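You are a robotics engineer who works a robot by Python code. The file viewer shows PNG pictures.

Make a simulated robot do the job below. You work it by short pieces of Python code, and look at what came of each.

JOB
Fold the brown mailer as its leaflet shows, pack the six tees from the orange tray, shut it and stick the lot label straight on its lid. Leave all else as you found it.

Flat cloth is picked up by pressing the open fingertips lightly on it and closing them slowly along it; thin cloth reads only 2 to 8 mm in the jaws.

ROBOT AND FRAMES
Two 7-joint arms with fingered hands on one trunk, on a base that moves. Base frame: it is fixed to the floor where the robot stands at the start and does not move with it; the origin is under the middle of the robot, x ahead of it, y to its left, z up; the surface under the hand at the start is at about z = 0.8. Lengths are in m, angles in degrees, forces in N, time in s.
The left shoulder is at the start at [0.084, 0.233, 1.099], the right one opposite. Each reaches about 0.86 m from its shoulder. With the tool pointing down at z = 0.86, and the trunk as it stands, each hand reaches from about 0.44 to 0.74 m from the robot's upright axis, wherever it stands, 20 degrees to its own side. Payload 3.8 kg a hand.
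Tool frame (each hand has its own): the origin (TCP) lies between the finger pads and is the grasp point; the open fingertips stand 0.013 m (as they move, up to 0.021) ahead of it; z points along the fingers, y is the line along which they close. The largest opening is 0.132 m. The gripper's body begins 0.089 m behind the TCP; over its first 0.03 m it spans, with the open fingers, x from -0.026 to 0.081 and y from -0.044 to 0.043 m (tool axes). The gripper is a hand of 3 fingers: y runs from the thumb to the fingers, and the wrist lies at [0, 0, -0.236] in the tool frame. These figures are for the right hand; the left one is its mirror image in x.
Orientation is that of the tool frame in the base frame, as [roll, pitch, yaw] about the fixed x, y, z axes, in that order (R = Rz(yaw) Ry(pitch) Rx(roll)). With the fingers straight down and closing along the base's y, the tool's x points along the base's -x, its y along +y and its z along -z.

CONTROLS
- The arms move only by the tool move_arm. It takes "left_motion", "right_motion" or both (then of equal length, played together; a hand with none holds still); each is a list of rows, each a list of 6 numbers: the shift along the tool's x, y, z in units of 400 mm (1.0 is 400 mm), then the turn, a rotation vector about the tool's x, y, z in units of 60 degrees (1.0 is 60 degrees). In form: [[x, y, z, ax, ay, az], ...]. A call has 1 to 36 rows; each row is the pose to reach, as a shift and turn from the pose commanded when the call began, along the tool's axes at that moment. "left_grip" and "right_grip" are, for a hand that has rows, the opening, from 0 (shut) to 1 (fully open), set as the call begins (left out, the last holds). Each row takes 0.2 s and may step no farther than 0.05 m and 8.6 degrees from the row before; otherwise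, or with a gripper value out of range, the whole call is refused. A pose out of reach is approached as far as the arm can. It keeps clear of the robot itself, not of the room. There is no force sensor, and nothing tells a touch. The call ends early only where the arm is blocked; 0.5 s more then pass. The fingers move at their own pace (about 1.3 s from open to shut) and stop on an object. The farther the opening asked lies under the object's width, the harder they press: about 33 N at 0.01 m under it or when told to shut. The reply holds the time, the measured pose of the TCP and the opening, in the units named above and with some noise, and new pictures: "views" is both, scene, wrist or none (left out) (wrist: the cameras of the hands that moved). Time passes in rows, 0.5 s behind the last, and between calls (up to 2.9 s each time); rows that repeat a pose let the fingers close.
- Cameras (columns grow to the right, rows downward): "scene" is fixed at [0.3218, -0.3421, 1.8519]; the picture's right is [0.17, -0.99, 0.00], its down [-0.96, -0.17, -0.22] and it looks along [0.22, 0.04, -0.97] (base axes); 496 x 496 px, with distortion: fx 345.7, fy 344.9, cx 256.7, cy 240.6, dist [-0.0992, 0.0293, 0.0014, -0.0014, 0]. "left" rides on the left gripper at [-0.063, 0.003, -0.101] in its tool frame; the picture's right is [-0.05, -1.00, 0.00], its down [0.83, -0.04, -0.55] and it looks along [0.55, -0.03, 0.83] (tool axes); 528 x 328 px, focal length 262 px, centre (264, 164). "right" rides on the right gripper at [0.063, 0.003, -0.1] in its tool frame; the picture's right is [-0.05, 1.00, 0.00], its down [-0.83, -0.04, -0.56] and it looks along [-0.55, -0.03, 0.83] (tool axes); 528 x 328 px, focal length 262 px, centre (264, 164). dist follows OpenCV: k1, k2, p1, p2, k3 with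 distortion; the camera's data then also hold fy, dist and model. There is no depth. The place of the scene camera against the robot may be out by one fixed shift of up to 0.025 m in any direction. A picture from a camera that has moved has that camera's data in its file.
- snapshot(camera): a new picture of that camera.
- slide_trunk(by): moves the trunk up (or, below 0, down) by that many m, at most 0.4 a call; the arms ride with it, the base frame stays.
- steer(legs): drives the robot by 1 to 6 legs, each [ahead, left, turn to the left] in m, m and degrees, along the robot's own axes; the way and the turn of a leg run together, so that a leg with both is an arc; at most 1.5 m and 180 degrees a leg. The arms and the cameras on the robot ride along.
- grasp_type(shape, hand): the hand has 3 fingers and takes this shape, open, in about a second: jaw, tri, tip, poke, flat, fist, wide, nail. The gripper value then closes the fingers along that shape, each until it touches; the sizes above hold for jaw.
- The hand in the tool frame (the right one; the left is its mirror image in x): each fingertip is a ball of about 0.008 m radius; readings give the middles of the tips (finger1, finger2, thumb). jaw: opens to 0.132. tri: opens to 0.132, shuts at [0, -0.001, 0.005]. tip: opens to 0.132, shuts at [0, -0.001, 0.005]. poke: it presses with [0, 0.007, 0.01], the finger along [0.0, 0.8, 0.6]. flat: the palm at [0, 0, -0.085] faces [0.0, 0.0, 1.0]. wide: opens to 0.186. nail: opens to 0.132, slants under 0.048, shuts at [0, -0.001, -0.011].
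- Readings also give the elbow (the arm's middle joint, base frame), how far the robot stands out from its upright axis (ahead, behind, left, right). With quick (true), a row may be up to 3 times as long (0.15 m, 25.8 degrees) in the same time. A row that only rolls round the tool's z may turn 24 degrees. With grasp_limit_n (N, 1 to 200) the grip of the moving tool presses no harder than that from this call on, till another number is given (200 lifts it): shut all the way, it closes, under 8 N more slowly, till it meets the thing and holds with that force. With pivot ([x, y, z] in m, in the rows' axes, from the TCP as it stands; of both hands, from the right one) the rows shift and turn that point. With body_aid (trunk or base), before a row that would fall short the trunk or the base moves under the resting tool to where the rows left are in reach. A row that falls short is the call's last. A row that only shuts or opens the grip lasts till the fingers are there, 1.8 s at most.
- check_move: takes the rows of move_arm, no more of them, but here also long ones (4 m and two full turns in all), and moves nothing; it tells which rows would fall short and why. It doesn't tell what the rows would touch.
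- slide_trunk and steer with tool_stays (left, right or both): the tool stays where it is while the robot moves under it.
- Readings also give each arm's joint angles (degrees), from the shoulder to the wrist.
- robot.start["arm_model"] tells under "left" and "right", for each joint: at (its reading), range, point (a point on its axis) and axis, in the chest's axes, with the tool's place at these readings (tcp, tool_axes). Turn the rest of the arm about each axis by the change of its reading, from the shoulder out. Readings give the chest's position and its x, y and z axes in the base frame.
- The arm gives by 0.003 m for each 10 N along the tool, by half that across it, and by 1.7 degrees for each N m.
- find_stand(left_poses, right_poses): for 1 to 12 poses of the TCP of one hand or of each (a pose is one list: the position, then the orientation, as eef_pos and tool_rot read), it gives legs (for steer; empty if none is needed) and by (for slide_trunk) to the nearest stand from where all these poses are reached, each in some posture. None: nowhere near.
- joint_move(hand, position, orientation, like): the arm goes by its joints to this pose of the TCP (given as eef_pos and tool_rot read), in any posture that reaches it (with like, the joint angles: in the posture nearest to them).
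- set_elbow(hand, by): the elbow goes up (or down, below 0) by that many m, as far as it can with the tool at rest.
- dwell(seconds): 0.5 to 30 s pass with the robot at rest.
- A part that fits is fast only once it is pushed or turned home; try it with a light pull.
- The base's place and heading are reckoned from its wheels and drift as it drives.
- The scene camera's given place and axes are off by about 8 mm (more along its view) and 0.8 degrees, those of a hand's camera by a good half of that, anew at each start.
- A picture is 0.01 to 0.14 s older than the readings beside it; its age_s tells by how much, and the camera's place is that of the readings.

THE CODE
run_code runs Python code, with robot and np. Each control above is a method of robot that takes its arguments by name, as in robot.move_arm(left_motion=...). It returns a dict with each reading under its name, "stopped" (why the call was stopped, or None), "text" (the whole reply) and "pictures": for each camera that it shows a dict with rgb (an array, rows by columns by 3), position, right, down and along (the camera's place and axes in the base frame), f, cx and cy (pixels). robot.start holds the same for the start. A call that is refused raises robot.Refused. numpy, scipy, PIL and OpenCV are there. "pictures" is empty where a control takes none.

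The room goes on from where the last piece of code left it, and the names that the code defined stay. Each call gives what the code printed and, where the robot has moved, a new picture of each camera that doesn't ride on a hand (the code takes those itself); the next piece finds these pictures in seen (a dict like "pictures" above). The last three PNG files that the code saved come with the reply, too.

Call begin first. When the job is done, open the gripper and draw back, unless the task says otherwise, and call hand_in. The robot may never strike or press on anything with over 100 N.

Request:
begin()

```text
The code runs in /workdir/runs/start0.
clock: 0.0
left_eef_pos: [0.3671, -0.0605, 1.0438]
left_tool_rot: [179.9, 0.0, -179.9]
left_width: 0.1317
left_shape: jaw
left_fingertips: [[-0.0122, 0.0738, 0.0053], [0.0121, 0.074, 0.0048], [0.0002, -0.0757, 0.0039]]
left_joint angles: [133.9, 34.3, -65.4, 99.6, -67.2, 99.6, 8.9]
left_elbow: [0.3855, 0.2303, 1.2221]
right_eef_pos: [0.2859, -0.3339, 1.085]
right_tool_rot: [179.9, 0.0, 180.0]
right_width: 0.1319
right_shape: jaw
right_fingertips: [[0.0121, 0.0751, 0.0051], [-0.012, 0.0739, 0.0045], [-0.0001, -0.0745, 0.0042]]
right_joint angles: [29.7, 106.7, 42.5, 124.1, -48.5, 115.2, 147.8]
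right_elbow: [0.1302, -0.5418, 1.1795]
trunk travel left (down, up): [-0.385, 0.097]
robot x, y, heading: [-0.001, 0.0013, -0.0]
stands out: [0.454, 0.28, 0.308, 0.613]
chest position: [0.0387, -0.0001, 1.0837]
chest axes: [[0.9012, 0.0, -0.4335], [0.0, 1.0, 0.0], [0.4335, 0.0, 0.9012]]
at 0 s; pictures: scene
```

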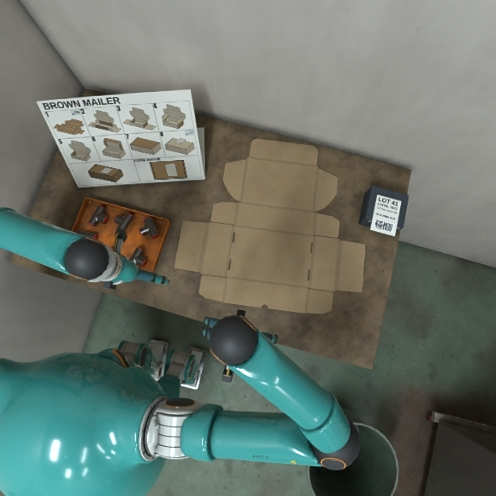

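```python
import numpy as np, cv2, json
from PIL import Image
print(robot.start.keys())
print(robot.start['text'])
print(robot.start['arm_model'])
for k,v in robot.start['pictures'].items():
    print(k,{a:b for a,b in v.items() if a!='rgb'})
def save(p,name,s=1,crop=None):
    im=p['rgb'] if isinstance(p,dict) else p
    if crop: im=im[crop[1]:crop[3],crop[0]:crop[2]]
    im=cv2.resize(im,None,fx=s,fy=s,interpolation=cv2.INTER_CUBIC)
    Image.fromarray(im).save(name)
r=robot.snapshot(camera='scene'); save(r['pictures']['scene'],'scene.png',2.5)
for c in ['left','right']:
    r=robot.snapshot(camera=c); p=r['pictures'][c]; save(p,c+'.png',2); print({a:b for a,b in p.items() if a!='rgb'})
```

```text
dict_keys(['stopped', 'text', 'clock', 'left_eef_pos', 'left_tool_rot', 'left_width', 'left_shape', 'left_fingertips', 'left_joint angles', 'left_elbow', 'right_eef_pos', 'right_tool_rot', 'right_width', 'right_shape', 'right_fingertips', 'right_joint angles', 'right_elbow', 'trunk travel left (down, up)', 'robot x, y, heading', 'stands out', 'chest position', 'chest axes', 'pictures', 'arm_model'])
clock: 0.0
left_eef_pos: [0.3671, -0.0605, 1.0438]
left_tool_rot: [179.9, 0.0, -179.9]
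left_width: 0.1317
left_shape: jaw
left_fingertips: [[-0.0122, 0.0738, 0.0053], [0.0121, 0.074, 0.0048], [0.0002, -0.0757, 0.0039]]
left_joint angles: [133.9, 34.3, -65.4, 99.6, -67.2, 99.6, 8.9]
left_elbow: [0.3855, 0.2303, 1.2221]
right_eef_pos: [0.2859, -0.3339, 1.085]
right_tool_rot: [179.9, 0.0, 180.0]
right_width: 0.1319
right_shape: jaw
right_fingertips: [[0.0121, 0.0751, 0.0051], [-0.012, 0.0739, 0.0045], [-0.0001, -0.0745, 0.0042]]
right_joint angles: [29.7, 106.7, 42.5, 124.1, -48.5, 115.2, 147.8]
right_elbow: [0.1302, -0.5418, 1.1795]
trunk travel left (down, up): [-0.385, 0.097]
robot x, y, heading: [-0.001, 0.0013, -0.0]
stands out: [0.454, 0.28, 0.308, 0.613]
chest position: [0.0387, -0.0001, 1.0837]
chest axes: [[0.9012, 0.0, -0.4335], [0.0, 1.0, 0.0], [0.4335, 0.0, 0.9012]]
{'left': {'at': [133.87, 34.34, -65.36, 99.57, -67.16, 99.6, 8.91], 'range': [[-66.0, 170.0], [-23.0, 147.0], [-147.0, 147.0], [2.0, 144.0], [-164.0, 164.0], [-115.0, 115.0], [-172.0, 172.0]], 'point': [[0.02, 0.1739, 0.0], [0.0347, 0.2327, 0.033], [0.1013, 0.241, 0.1026], [0.254, 0.2316, 0.2712], [0.2537, 0.1366, 0.3013], [0.2115, -0.0606, 0.3186], [0.2353, -0.0606, 0.269]], 'axis': [[0.0, -0.9553, -0.2955], [-0.693, -0.2131, 0.6888], [-0.6889, -0.086, -0.7197], [0.7185, -0.212, -0.6624], [0.2089, 0.9742, -0.0853], [0.8903, -0.1533, 0.4288], [-0.4338, 0.0007, 0.901]], 'slides': [False, False, False, False, False, False, False], 'tcp': [0.314, -0.0608, 0.1056], 'tool_axes': [[-0.901, -0.0016, -0.4338], [-0.0012, 1.0, -0.0013], [0.4338, -0.0007, -0.901]]}, 'right': {'at': [29.67, 106.69, 42.53, 124.15, -48.47, 115.16, 147.79], 'range': [[-66.0, 170.0], [-23.0, 147.0], [-147.0, 147.0], [2.0, 144.0], [-164.0, 164.0], [-115.0, 115.0], [-172.0, 172.0]], 'point': [[0.02, -0.1739, 0.0], [0.0301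, -0.2421, 0.0026], [0.0305, -0.3347, 0.0304], [0.0405, -0.5427, 0.1225], [0.0696, -0.4886, 0.2011], [0.1203, -0.3337, 0.3209], [0.1441, -0.3337, 0.2714]], 'axis': [[0.0, -0.9553, 0.2955], [-0.8689, -0.1463, -0.4729], [0.0043, -0.9575, 0.2883], [-0.9521, 0.0842, 0.2939], [0.2506, 0.7657, 0.5924], [-0.7624, 0.5332, -0.3668], [0.4335, 0.0, -0.9011]], 'slides': [False, False, False, False, False, False, False], 'tcp': [0.2227, -0.3337, 0.108], 'tool_axes': [[-0.9011, 0.0002, -0.4335], [0.0001, 1.0, 0.0001], [0.4335, 0.0, -0.9011]]}}
scene {'position': array([ 0.3218, -0.3421,  1.8519]), 'right': array([ 0.171 , -0.9853,  0.    ]), 'down': array([-0.9607, -0.1667, -0.2221]), 'along': array([ 0.2188,  0.038 , -0.975 ]), 'f': 345.7, 'cx': 256.7, 'cy': 240.6, 'fy': 344.9, 'dist': array([-0.0992,  0.0293,  0.0014, -0.0014,  0.    ]), 'model': 'radial', 'age_s': 0.039}
right {'position': array([ 0.2227, -0.3305,  1.1842]), 'right': array([ 0.0528,  0.9986, -0.    ]), 'down': array([ 0.8308, -0.0439,  0.5548]), 'along': array([ 0.5541, -0.0293, -0.8319]), 'f': 262.1, 'cx': 264.0, 'cy': 164.0, 'age_s': 0.043}
left {'position': array([ 0.4302, -0.057 ,  1.1453]), 'right': array([ 0.0538, -0.9986,  0.0018]), 'down': array([-0.8312, -0.0438,  0.5543]), 'along': array([-0.5533, -0.0313, -0.8323]), 'f': 262.1, 'cx': 264.0, 'cy': 164.0, 'age_s': 0.036}
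{'position': array([ 0.4302, -0.057 ,  1.1453]), 'right': array([ 0.0538, -0.9986,  0.0018]), 'down': array([-0.8312, -0.0438,  0.5543]), 'along': array([-0.5533, -0.0313, -0.8323]), 'f': 262.1, 'cx': 264.0, 'cy': 164.0, 'age_s': 0.036}
{'position': array([ 0.2227, -0.3305,  1.1842]), 'right': array([ 0.0528,  0.9986, -0.    ]), 'down': array([ 0.8308, -0.0439,  0.5548]), 'along': array([ 0.5541, -0.0293, -0.8319]), 'f': 262.1, 'cx': 264.0, 'cy': 164.0, 'age_s': 0.043}
at 0 s; pictures: scene.png, left.png, right.png
```

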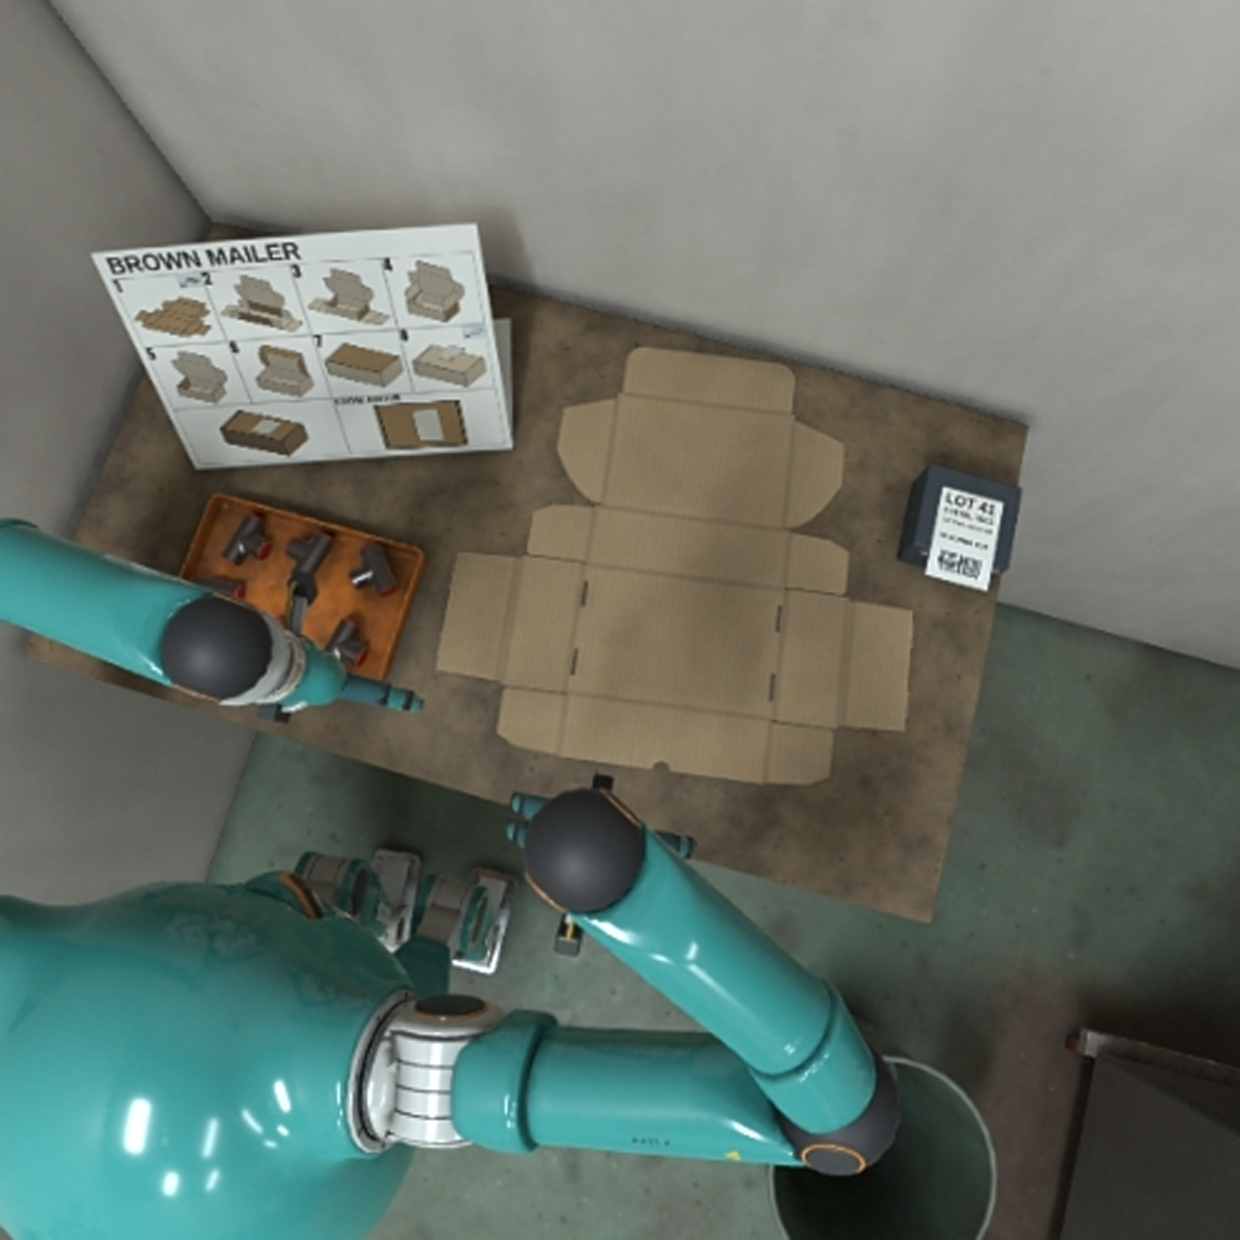

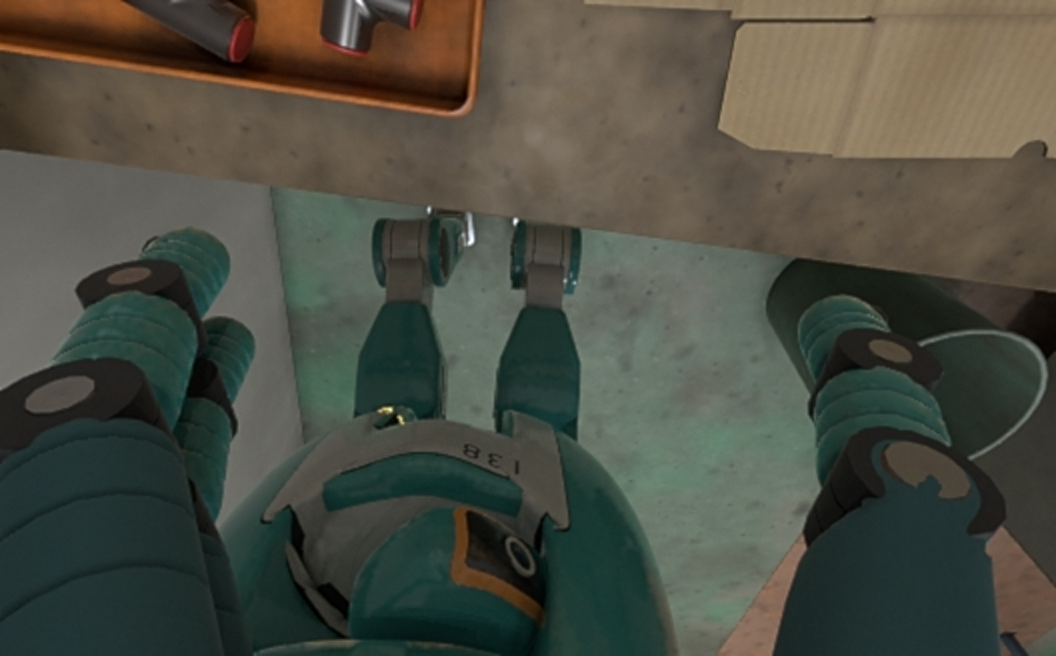

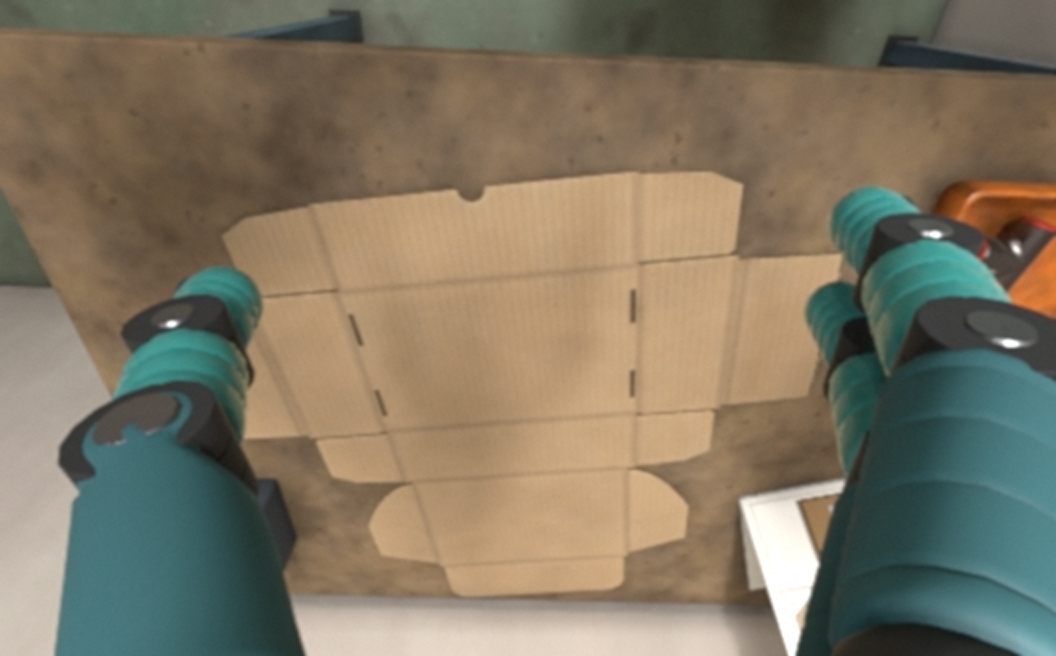

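```python
from scipy.spatial.transform import Rotation as Rot, Slerp
np.set_printoptions(precision=4,suppress=True,linewidth=160)
def ray(p,uv):
    uv=np.array(uv,float).reshape(-1,2)
    K=np.array([[p['f'],0,p['cx']],[0,p.get('fy',p['f']),p['cy']],[0,0,1]])
    if 'dist' in p: n=cv2.undistortPoints(uv.reshape(-1,1,2),K,np.array(p['dist'])).reshape(-1,2)
    else: n=(uv-[p['cx'],p['cy']])/p['f']
    d=n[:,:1]*p['right']+n[:,1:]*p['down']+p['along']
    return d/np.linalg.norm(d,axis=1,keepdims=True)
def hit(p,uv,z=0.8):
    d=ray(p,uv); t=(z-p['position'][2])/d[:,2]
    return p['position']+d*t[:,None]
def proj(p,X):
    X=np.array(X,float).reshape(-1,3)-p['position']
    c=np.stack([X@p['right'],X@p['down'],X@p['along']],1)
    K=np.array([[p['f'],0,p['cx']],[0,p.get('fy',p['f']),p['cy']],[0,0,1]])
    uv,_=cv2.projectPoints(c,np.zeros(3),np.zeros(3),K,np.array(p.get('dist',np.zeros(5)),float))
    return uv.reshape(-1,2)
def tri(obs):
    A=np.zeros((3,3));b=np.zeros(3)
    for p,uv in obs:
        d=ray(p,uv)[0];M=np.eye(3)-np.outer(d,d);A+=M;b+=M@p['position']
    X=np.linalg.solve(A,b)
    return X,[np.linalg.norm(np.cross(X-p['position'],ray(p,uv)[0])) for p,uv in obs]
def snap(c): return robot.snapshot(camera=c)['pictures'][c]
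S0=snap('scene');R0=snap('right');L0=snap('left')
def u(pt,s): return (np.array(pt,float)+0.5)/s-0.5
for name,a,b in [('baseFL',(568,695),(638,262)),('baseFR',(772,718),(338,290)),('baseBL',(586,560),(636,413)),('baseBR',(785,587),(389,431)),('lidL',(603,505),(631,467)),('lidR',(788,528),(411,482))]:
    print(name,tri([(S0,u(a,2.5)),(R0,u(b,2))]),hit(S0,u(a,2.5)),hit(R0,u(b,2)))
for name,a in [('leafBL',(195,468)),('leafBR',(512,448)),('tabFR',(932,922)),('tabBR',(1028,425)),('tabFL',(28,652)),('tabBL',(215,222)),('label',(960,540)),('tray',(300,590))]:
    print(name,hit(S0,u(a,2.5)))
save(S0,'leaf.png',7,(30,80,215,195))
save(S0,'box.png',5,(165,125,420,325))
```

```text
baseFL (array([ 0.4329, -0.2367,  0.7682]), [np.float64(0.008748931324517598), np.float64(0.008748931324517574)]) [[ 0.4277 -0.2315  0.8   ]] [[ 0.4185 -0.2518  0.8   ]]
baseFR (array([ 0.4349, -0.4897,  0.8057]), [np.float64(0.011572686191850555), np.float64(0.011572686191850446)]) [[ 0.4423 -0.4811  0.8   ]] [[ 0.4313 -0.5018  0.8   ]]
baseBL (array([ 0.608 , -0.2279,  0.7739]), [np.float64(0.009544884163781292), np.float64(0.009544884163781261)]) [[ 0.5997 -0.2214  0.8   ]] [[ 0.5843 -0.2434  0.8   ]]
baseBR (array([ 0.6056, -0.4847,  0.7939]), [np.float64(0.010395142570017344), np.float64(0.010395142570017397)]) [[ 0.608  -0.4743  0.8   ]] [[ 0.5958 -0.4918  0.8   ]]
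lidL (array([ 0.6826, -0.2335,  0.7818]), [np.float64(0.006304121155532275), np.float64(0.006304121155532253)]) [[ 0.6756 -0.2292  0.8   ]] [[ 0.6622 -0.244   0.8   ]]
lidR (array([ 0.6857, -0.4775,  0.7921]), [np.float64(0.009250705940804911), np.float64(0.009250705940804889)]) [[ 0.6859 -0.4678  0.8   ]] [[ 0.6735 -0.4832  0.8   ]]
leafBL [[0.6376 0.3169 0.8   ]]
leafBR [[ 0.7332 -0.0974  0.8   ]]
tabFR [[ 0.2353 -0.7033  0.8   ]]
tabBR [[ 0.8886 -0.7705  0.8   ]]
tabFL [[0.3586 0.4668 0.8   ]]
tabBL [[1.0124 0.4076 0.8   ]]
label [[ 0.7094 -0.6904  0.8   ]]
tray [[0.4995 0.1302 0.8   ]]
at 0 s; pictures: leaf.png, box.png
```

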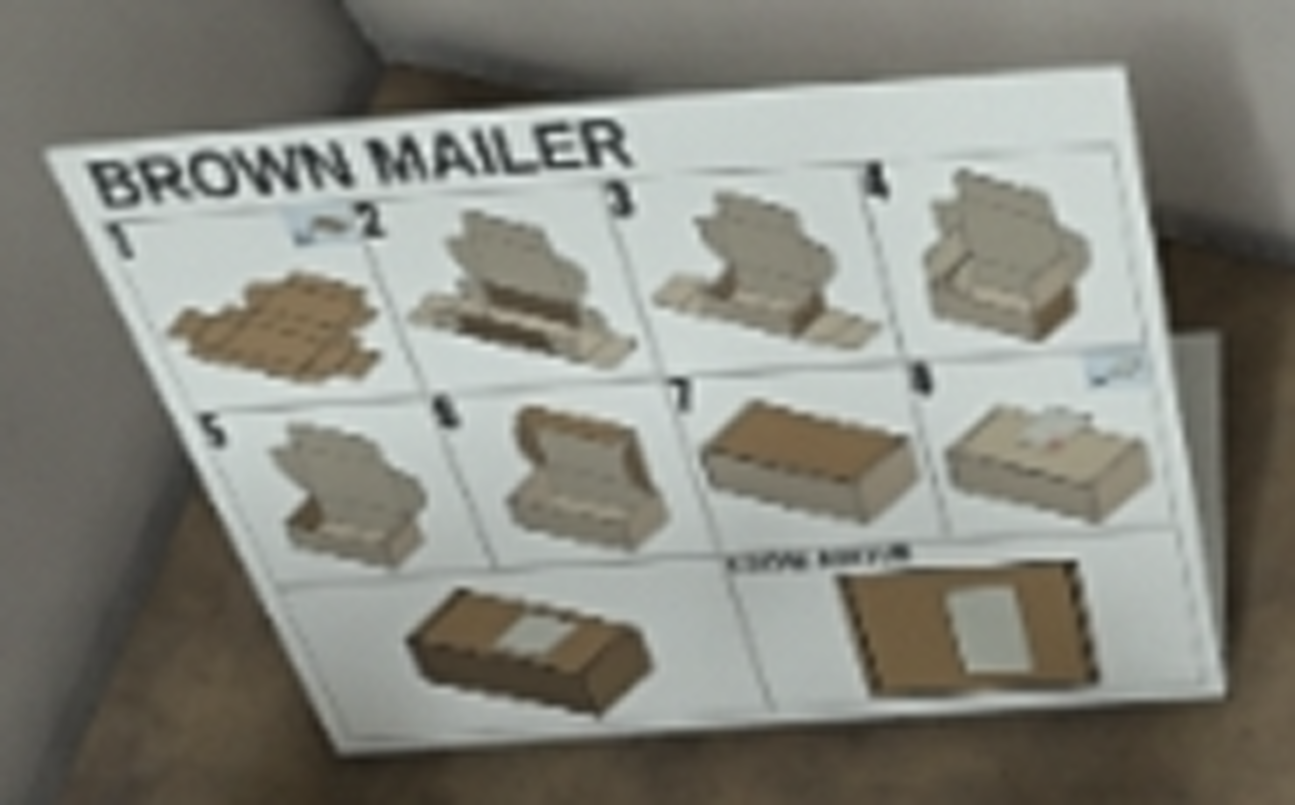

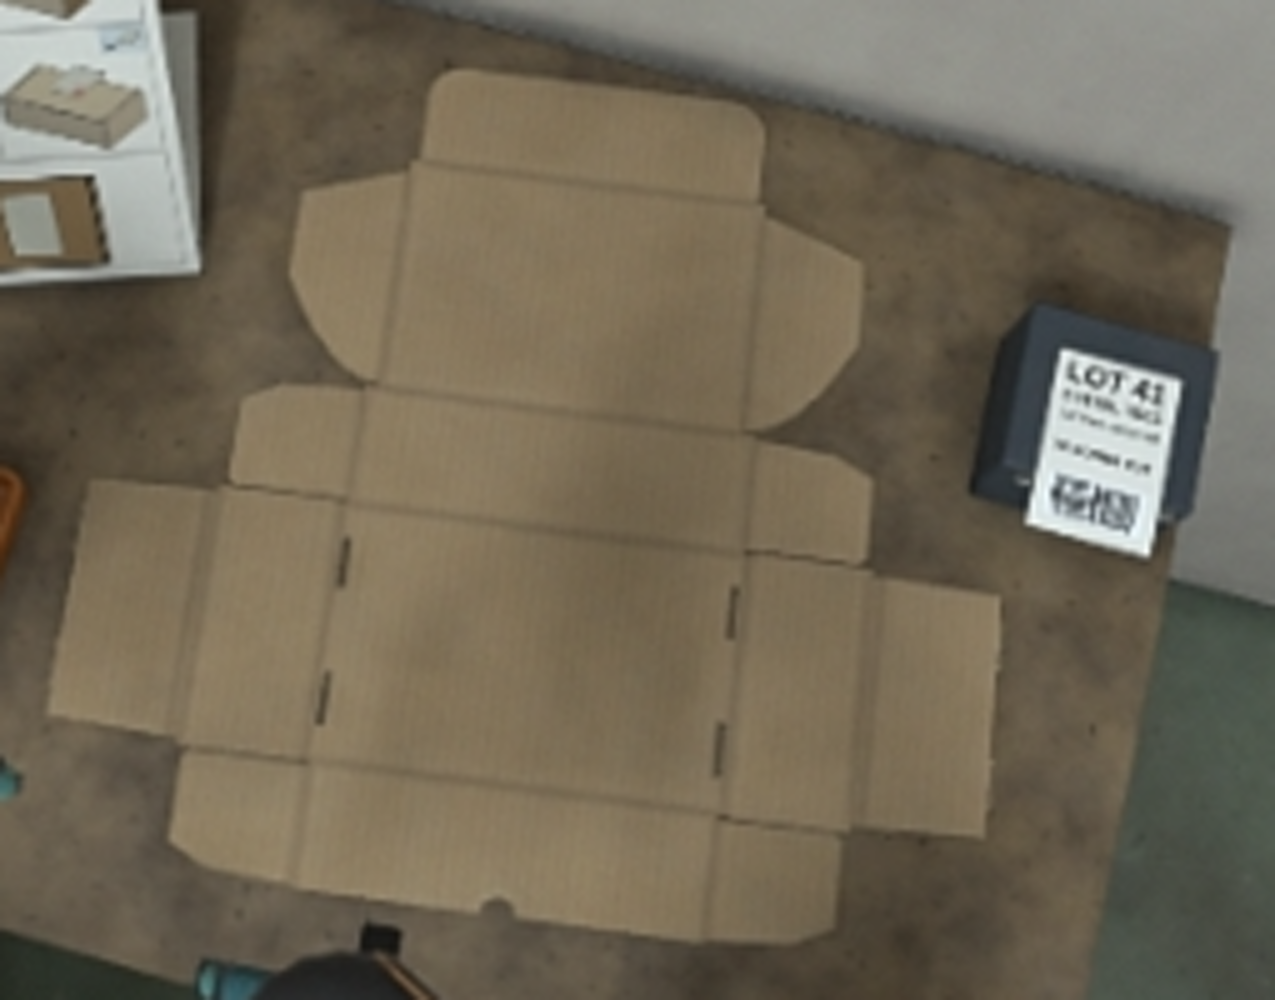

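```python
def Rm(rpy): return Rot.from_euler('xyz',rpy,degrees=True).as_matrix()
def rpy(R): return Rot.from_matrix(R).as_euler('xyz',degrees=True)
def unit(v): v=np.array(v,float); return v/np.linalg.norm(v)
def Rzy(z,y):
    z=unit(z); y=np.array(y,float); y=unit(y-z*(y@z)); return np.stack([np.cross(y,z),y,z],1)
def Rax(ax,deg): return Rot.from_rotvec(unit(ax)*np.radians(deg)).as_matrix()
ST={'r':robot.start}
CMD={}
def meas(h): r=ST['r']; return np.array(r[h+'_eef_pos'],float),Rm(r[h+'_tool_rot'])
def sync(h=None):
    for k in ([h] if h else ['left','right']): CMD[k]=meas(k)
sync()
def ang(Ra,Rb): return np.degrees(np.linalg.norm(Rot.from_matrix(Ra.T@Rb).as_rotvec()))
def interp(a,b,ds=0.03,da=7.5,n=None):
    if n is None: n=max(1,int(np.ceil(max(np.linalg.norm(b[0]-a[0])/ds,ang(a[1],b[1])/da)-1e-6)))
    rv=Rot.from_matrix(a[1].T@b[1]).as_rotvec()
    return [(a[0]+(b[0]-a[0])*i/n,a[1]@Rot.from_rotvec(rv*i/n).as_matrix()) for i in range(1,n+1)]
def path(h,wps,ds=0.03,da=7.5):
    cur=CMD[h];out=[]
    for w in wps:
        w=(np.array(w[0],float),cur[1] if w[1] is None else w[1])
        out+=interp(cur,w,ds,da);cur=w
    return out
def rows(h,poses):
    p0,R0=CMD[h]
    return [list(map(float,np.r_[R0.T@(p-p0)/0.4,np.degrees(Rot.from_matrix(R0.T@R).as_rotvec())/60])) for p,R in poses]
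def status(hs=('left','right')):
    r=ST['r']
    for h in hs:
        p,R=meas(h)
        print(h,'pos',p,'rpy',r[h+'_tool_rot'],'err mm',np.round((p-CMD[h][0])*1000,1),'deg %.1f'%ang(R,CMD[h][1]),'w',r[h+'_width'],'q',r[h+'_joint angles'],'elb',r[h+'_elbow'])
def play(L=None,R=None,lg=None,rg=None,quiet=False,**kw):
    P={'left':L,'right':R};P={k:list(v) for k,v in P.items() if v}
    n=max(len(v) for v in P.values())
    for k in P: P[k]+= [P[k][-1]]*(n-len(P[k]))
    i=0
    while i<n:
        j=min(n,i+36)
        while j>i+1 and any(max(ang(CMD[h][1],x[1]) for x in P[h][i:j])>150 for h in P): j-=1
        a=dict(kw)
        for h in P: a[h+'_motion']=rows(h,P[h][i:j])
        if lg is not None and 'left' in P: a['left_grip']=float(lg)
        if rg is not None and 'right' in P: a['right_grip']=float(rg)
        r=robot.move_arm(**a);ST['r']=r
        for h in P: CMD[h]=P[h][j-1]
        if r['stopped']:
            print('STOPPED',r['stopped']);print(r['text']);status(list(P))
            for h in P: sync(h)
            return False
        i=j
    if not quiet: status(list(P))
    return True
def go(h,wps,g=None,ds=0.03,da=7.5,**kw):
    ps=path(h,wps,ds,da)
    return play(L=ps,lg=g,**kw) if h=='left' else play(R=ps,rg=g,**kw)
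def chk(h,wps):
    ps=path(h,wps,0.1,25)
    return robot.check_move(**{h+'_motion':rows(h,ps)})['text']
Rl=Rzy([0.974,0.225,-0.05],[-0.225,0.974,0]);print(Rl)
print(chk('left',[([0.45,0.05,1.08],None),([0.6,0.09,1.05],Rl)]))
import inspect; print([m for m in dir(robot) if not m.startswith('_')])
```

```text
[[-0.0487 -0.2251  0.9731]
 [-0.0112  0.9743  0.2248]
 [-0.9988 -0.     -0.05  ]]
every row is in reach
left fingertips at the last pose, as now bent (base frame): [[0.589, 0.163, 1.061], [0.588, 0.163, 1.037], [0.621, 0.018, 1.05]]
['Refused', 'start']
at 0 s; pictures: scene
```

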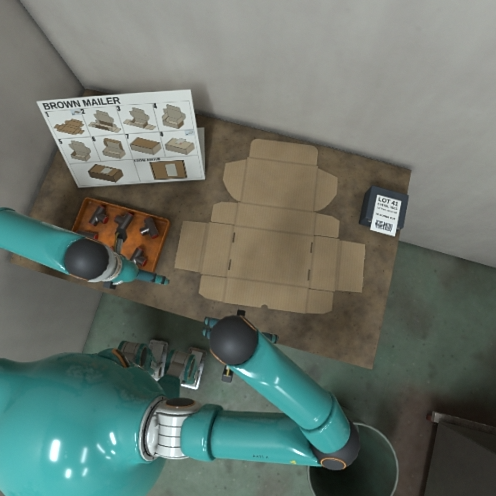

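```python
go('left',[([0.45,0.05,1.08],None),([0.6,0.09,1.05],Rl)])
L1=snap('left');save(L1,'left.png',2.5)
```

```text
left pos [0.6005 0.0903 1.0489] rpy [-178.1, 87.1, -165.1] err mm [ 0.5  0.3 -1.1] deg 0.1 w 0.1317 q [138.6, 43.9, -112.2, 122.8, -154.6, 105.3, 38.2] elb [0.3782, 0.283, 1.2305]
at 4 s; pictures: scene, left.png
```

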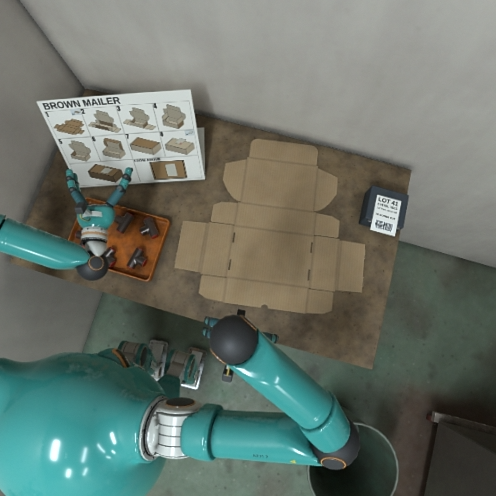

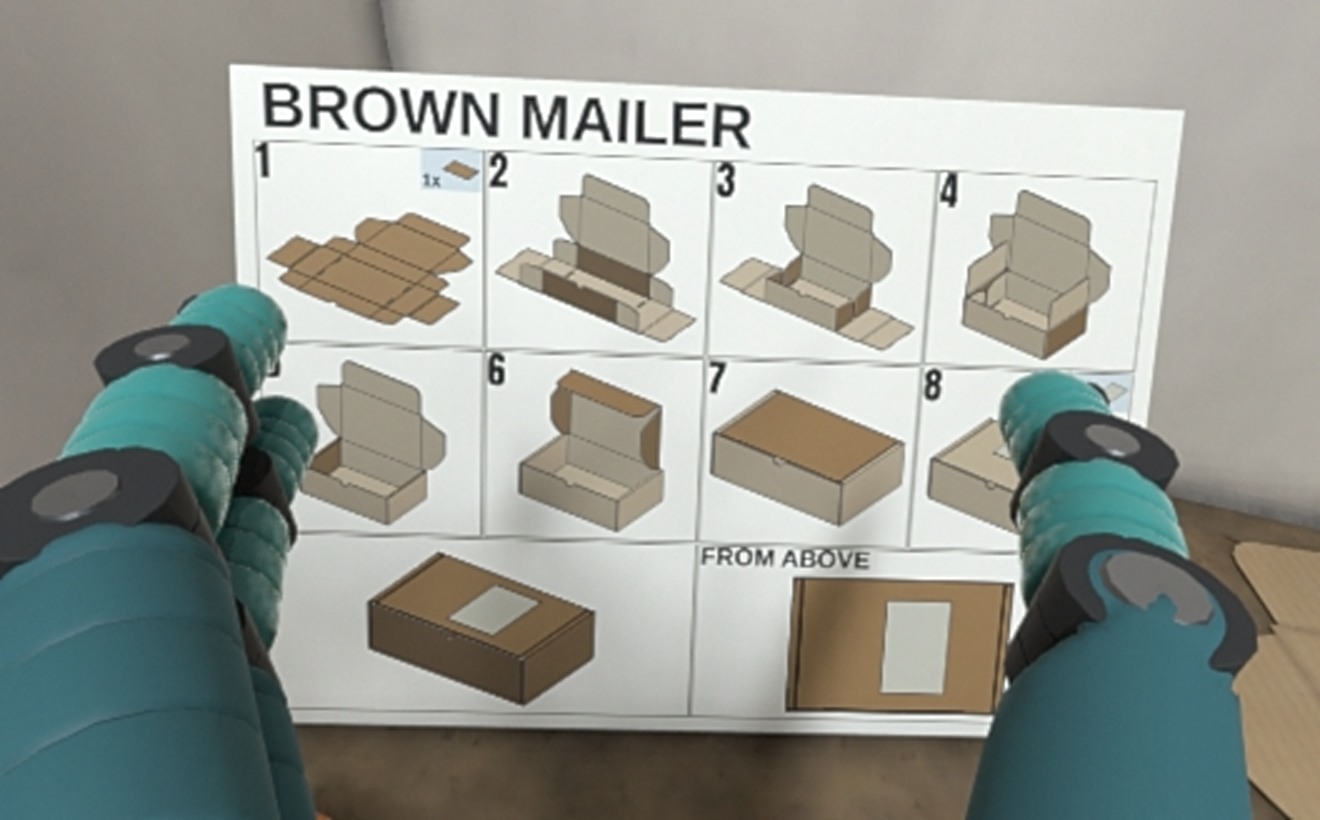

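```python
TL=tri([(L1,u((231,65),2.5)),(S0,u((93,252),2.5))]);TR=tri([(L1,u((1185,110),2.5)),(S0,u((476,224),2.5))]);print(TL,TR)
go('left',[([0.675,0.04,1.02],Rl)])
L2=snap('left');save(L2,'a.png',2.5)
go('left',[([0.645,0.175,1.02],Rl)])
L3=snap('left');save(L3,'b.png',2.5)
```

```text
(array([0.7908, 0.3466, 1.057 ]), [np.float64(0.0055292672577670725), np.float64(0.005529267257767093)]) (array([ 0.8633, -0.0785,  1.0714]), [np.float64(0.010833517658024826), np.float64(0.010833517658024738)])
left pos [0.676  0.0396 1.0208] rpy [179.8, 87.0, -167.0] err mm [ 1.  -0.4  0.8] deg 0.2 w 0.1317 q [137.0, 31.2, -117.7, 99.9, -152.2, 92.4, 39.7] elb [0.386, 0.217, 1.2142]
left pos [0.6446 0.175  1.0173] rpy [-179.9, 87.0, -166.7] err mm [-0.4  0.  -2.7] deg 0.2 w 0.1317 q [140.1, 52.0, -128.0, 121.0, -163.6, 92.2, 45.3] elb [0.3596, 0.3298, 1.2361]
at 7 s; pictures: scene, a.png, b.png
```

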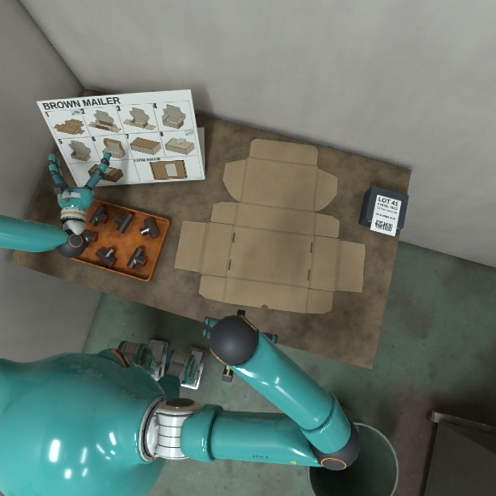

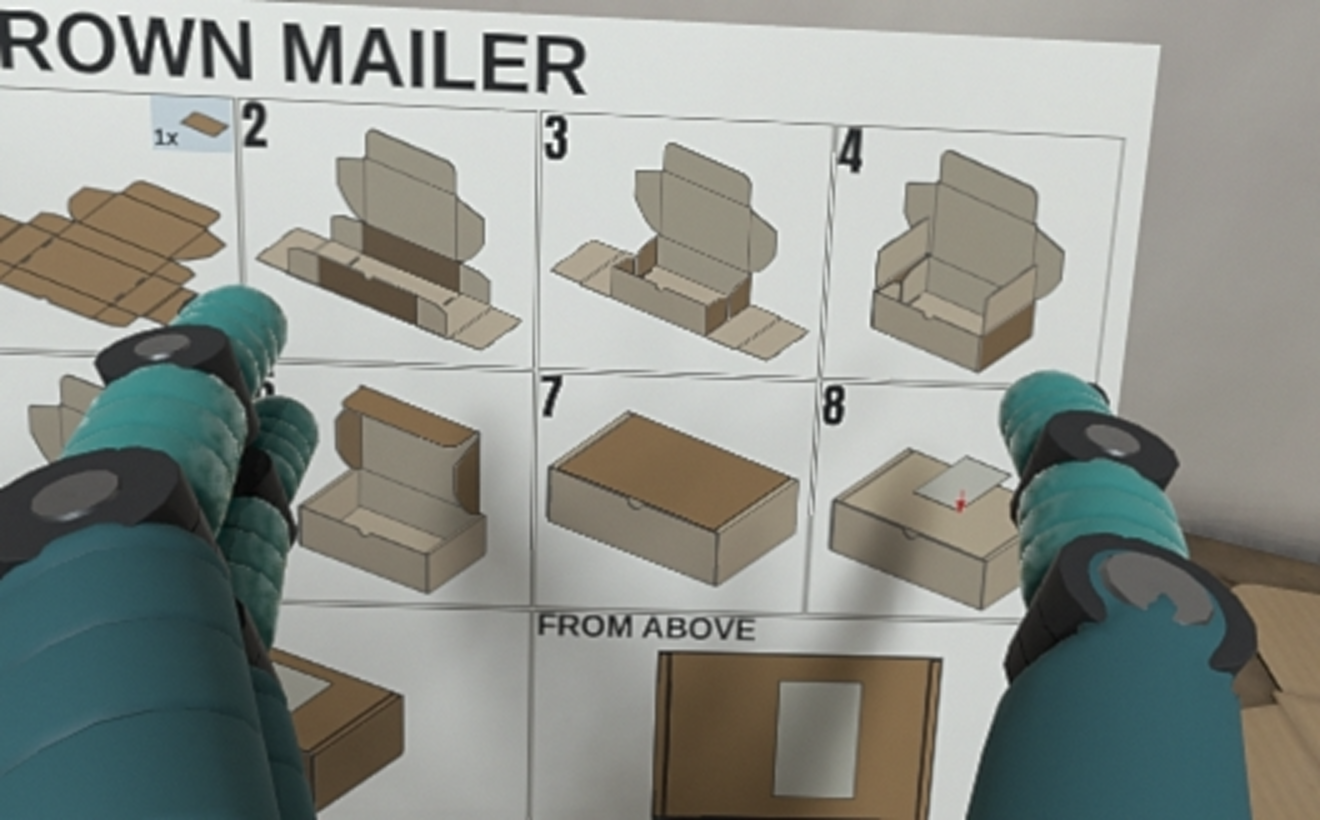

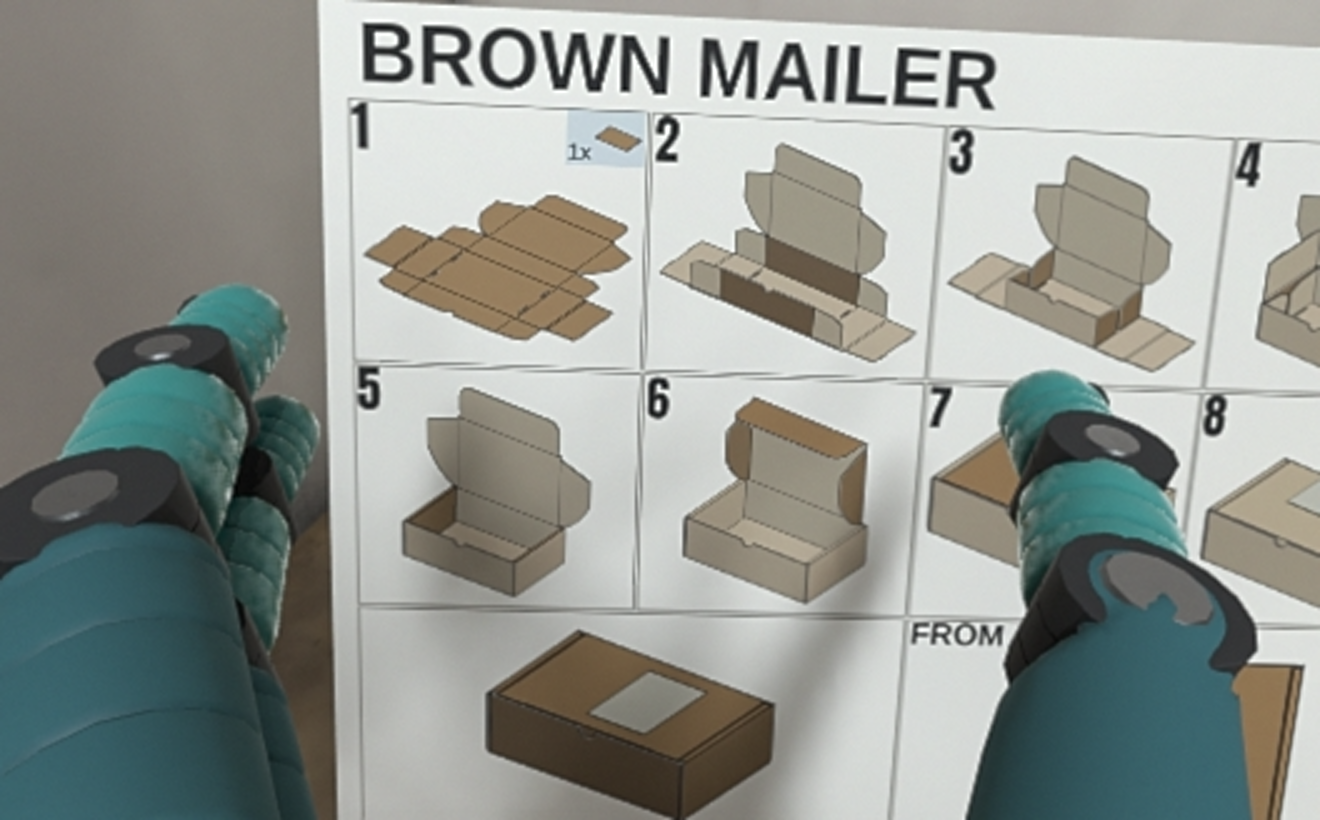

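```python
Rdown=Rzy([0,0,-1],[0,1,0])
go('left',[([0.52,0.14,1.08],Rl),([0.42,0.12,1.06],Rdown)])
for z in [0,0.3,0.45]:
    print('bin',z,hit(S0,[u((775,1170),2.5),u((995,1180),2.5),u((890,1058),2.5)],z))
print('cab',hit(S0,u((1085,1035),2.5),0.8),hit(S0,u((1085,1035),2.5),0.5))
print('tfeet',hit(R0,[u((345,12),2),u((900,38),2)],0.03))
print('feet',hit(S0,[u((400,850),2.5),u((495,870),2.5),u((480,970),2.5)],0.03))
print('tabfront',hit(R0,[u((10,33),2),u((1000,72),2)],0.8),hit(L0,[u((10,152),2),u((1040,290),2)],0.8))
L4=snap('left');save(L4,'a.png',2)
```

```text
left pos [0.4212 0.1201 1.0595] rpy [-179.6, -0.2, -180.0] err mm [ 1.2  0.1 -0.5] deg 0.4 w 0.1317 q [143.5, 67.6, -85.3, 109.7, -57.5, 92.9, -17.2] elb [0.3102, 0.4004, 1.2629]
bin 0 [[-0.3556 -0.7272 -0.    ]
 [-0.3104 -1.169   0.    ]
 [-0.1092 -0.9257  0.    ]]
bin 0.3 [[-0.2459 -0.6648  0.3   ]
 [-0.208  -1.035   0.3   ]
 [-0.0394 -0.8311  0.3   ]]
bin 0.45 [[-0.191  -0.6336  0.45  ]
 [-0.1568 -0.968   0.45  ]
 [-0.0045 -0.7839  0.45  ]]
cab [[ 0.1347 -0.9006  0.8   ]] [[ 0.0813 -1.0599  0.5   ]]
tfeet [[ 0.2563 -0.679   0.03  ]
 [ 0.3555  0.3814  0.03  ]]
feet [[ 0.1298  0.1304  0.03  ]
 [ 0.1263 -0.0709  0.03  ]
 [-0.0716 -0.08    0.03  ]]
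tabfront [[ 0.234  -0.6636  0.8   ]
 [ 0.2906 -0.0205  0.8   ]] [[ 0.3197  0.2715  0.8   ]
 [ 0.2559 -0.4543  0.8   ]]
at 11 s; pictures: scene, a.png
```

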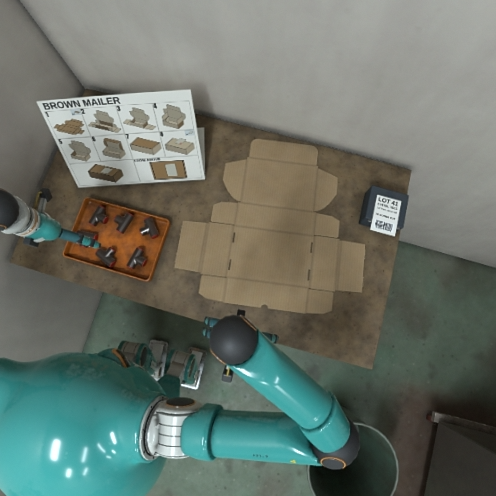

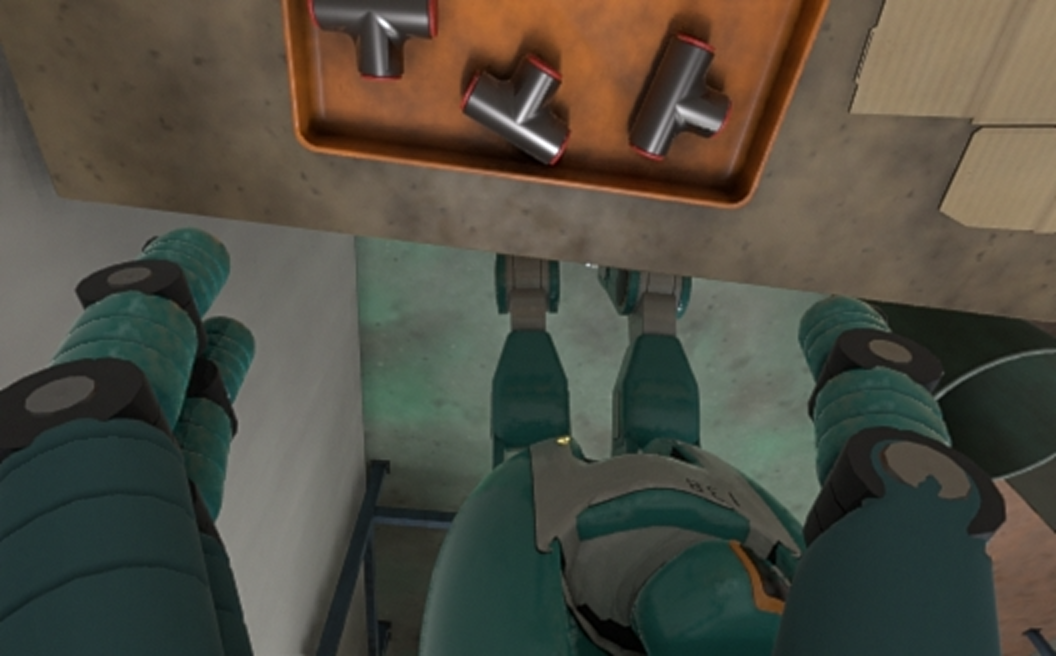

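```python
Rr=Rax([0,0,1],-90)@Rdown
print(chk('right',[([0.33,-0.42,1.1],Rr)]))
Rr2=Rax([0,0,1],90)@Rdown
print(chk('right',[([0.33,-0.42,1.1],Rr2)]))
print(chk('left',[([0.42,-0.05,1.1],Rax([0,0,1],60)@Rdown)]))
```

```text
right hand would fall short: row 2, 3, 4 (row 2: joint 1, 7 at its end (1 is at the shoulder); short by 0.008 m and 8.0 degrees; another posture of the arm reaches the last pose; with body_aid the robot looks for a place from which the rows are in reach)
right fingertips at the last pose, as now bent (base frame): [[0.404, -0.408, 1.096], [0.404, -0.432, 1.096], [0.255, -0.42, 1.097]]
every row is in reach
right fingertips at the last pose, as now bent (base frame): [[0.256, -0.432, 1.096], [0.256, -0.408, 1.096], [0.405, -0.42, 1.097]]
every row is in reach
left fingertips at the last pose, as now bent (base frame): [[0.362, -0.003, 1.095], [0.35, -0.023, 1.095], [0.485, -0.088, 1.096]]
at 11 s; pictures: scene
```

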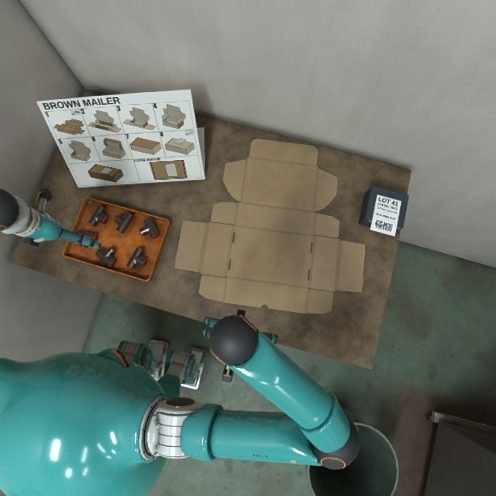

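```python
go('left',[([0.42,-0.05,1.1],Rax([0,0,1],60)@Rdown)])
L5=snap('left');save(L5,'a.png',2)
Rt=Rax([0,0,1],75)@Rax([0,1,0],20)@Rdown
print(chk('left',[([0.5,-0.15,1.1],Rt)]))
go('left',[([0.5,-0.15,1.1],Rt)])
L6=snap('left');save(L6,'b.png',2)
```

```text
left pos [ 0.4193 -0.0498  1.0991] rpy [179.9, 0.0, -119.7] err mm [-0.7  0.2 -0.9] deg 0.3 w 0.1317 q [155.0, 38.4, -91.3, 84.8, -49.2, 90.7, 46.6] elb [0.3279, 0.2327, 1.3135]
every row is in reach
left fingertips at the last pose, as now bent (base frame): [[0.431, -0.122, 1.091], [0.425, -0.143, 1.1], [0.572, -0.171, 1.097]]
left pos [ 0.4999 -0.1499  1.1003] rpy [180.0, -20.0, -104.9] err mm [-0.1  0.1  0.3] deg 0.1 w 0.1317 q [146.0, 26.0, -88.1, 55.4, -45.2, 84.1, 46.7] elb [0.3597, 0.174, 1.2616]
at 14 s; pictures: scene, a.png, b.png
```

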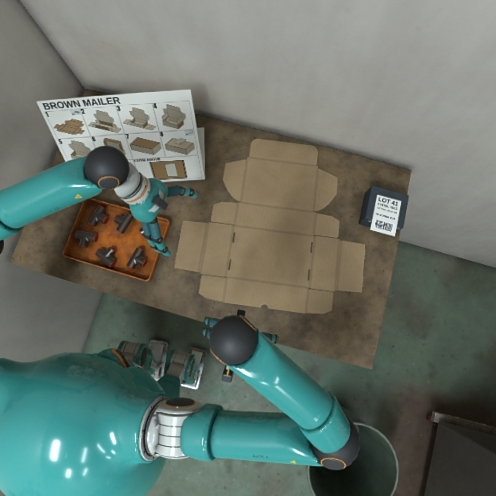

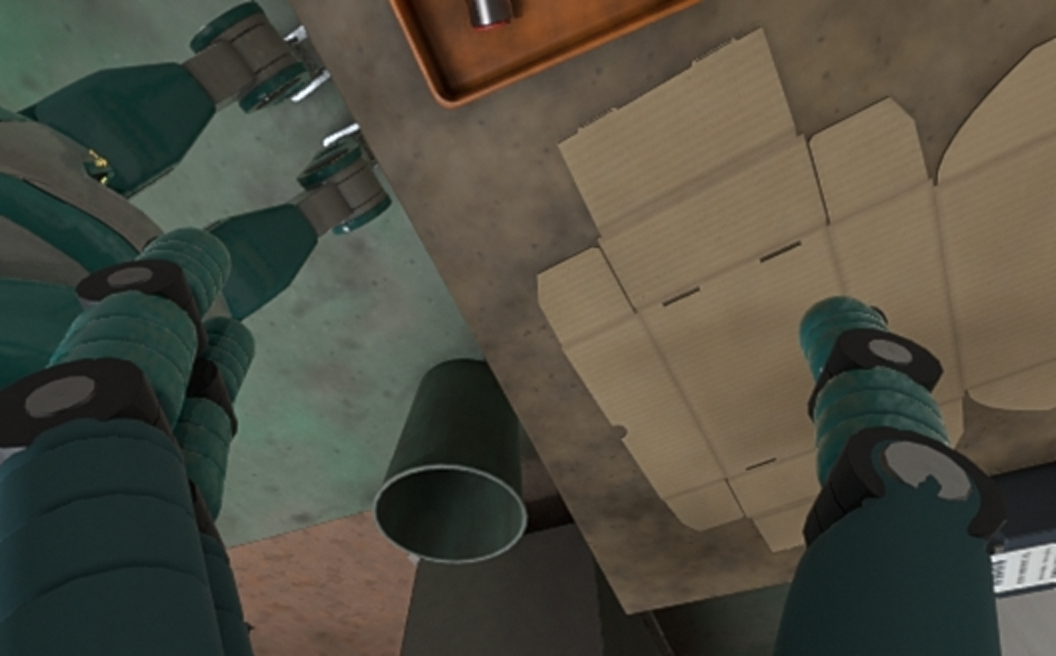

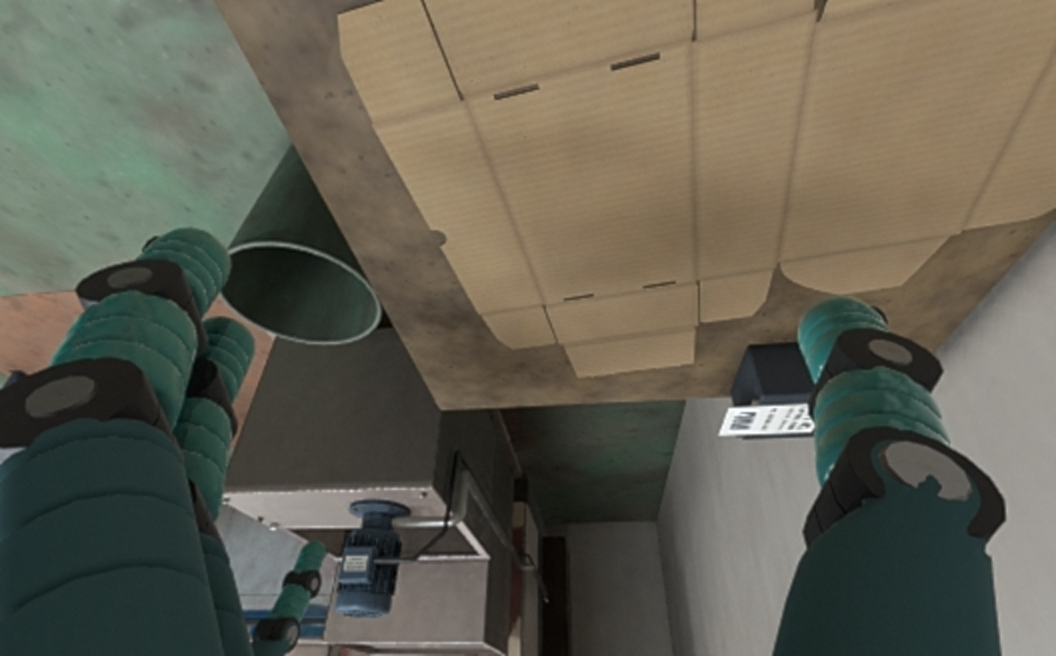

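```python
print('mach floor',hit(L6,[u((275,340),2)],0.05),hit(L5,[u((420,560),2),u((572,522),2)],0.05))
print('corner',tri([(L6,u((432,488),2)),(S0,u((1085,1035),2.5))]))
print('bin',tri([(L5,u((450,513),2)),(L6,u((300,293),2)),(S0,u((885,1172),2.5))]))
save(L5,'a.png',5,(260,0,500,190)); save(L6,'b.png',5,(160,0,420,200))
```

```text
mach floor [[-0.7813 -1.4474  0.05  ]] [[-0.7252 -1.4198  0.05  ]
 [-0.1256 -1.4672  0.05  ]]
corner (array([ 0.1603, -0.87  ,  0.8697]), [np.float64(0.01471431147487573), np.float64(0.01471431147487569)])
bin (array([-0.1637, -0.8042,  0.4466]), [np.float64(0.004126698766349118), np.float64(0.0035897912811050418), np.float64(0.007669483175194788)])
at 14 s; pictures: a.png, b.png
```

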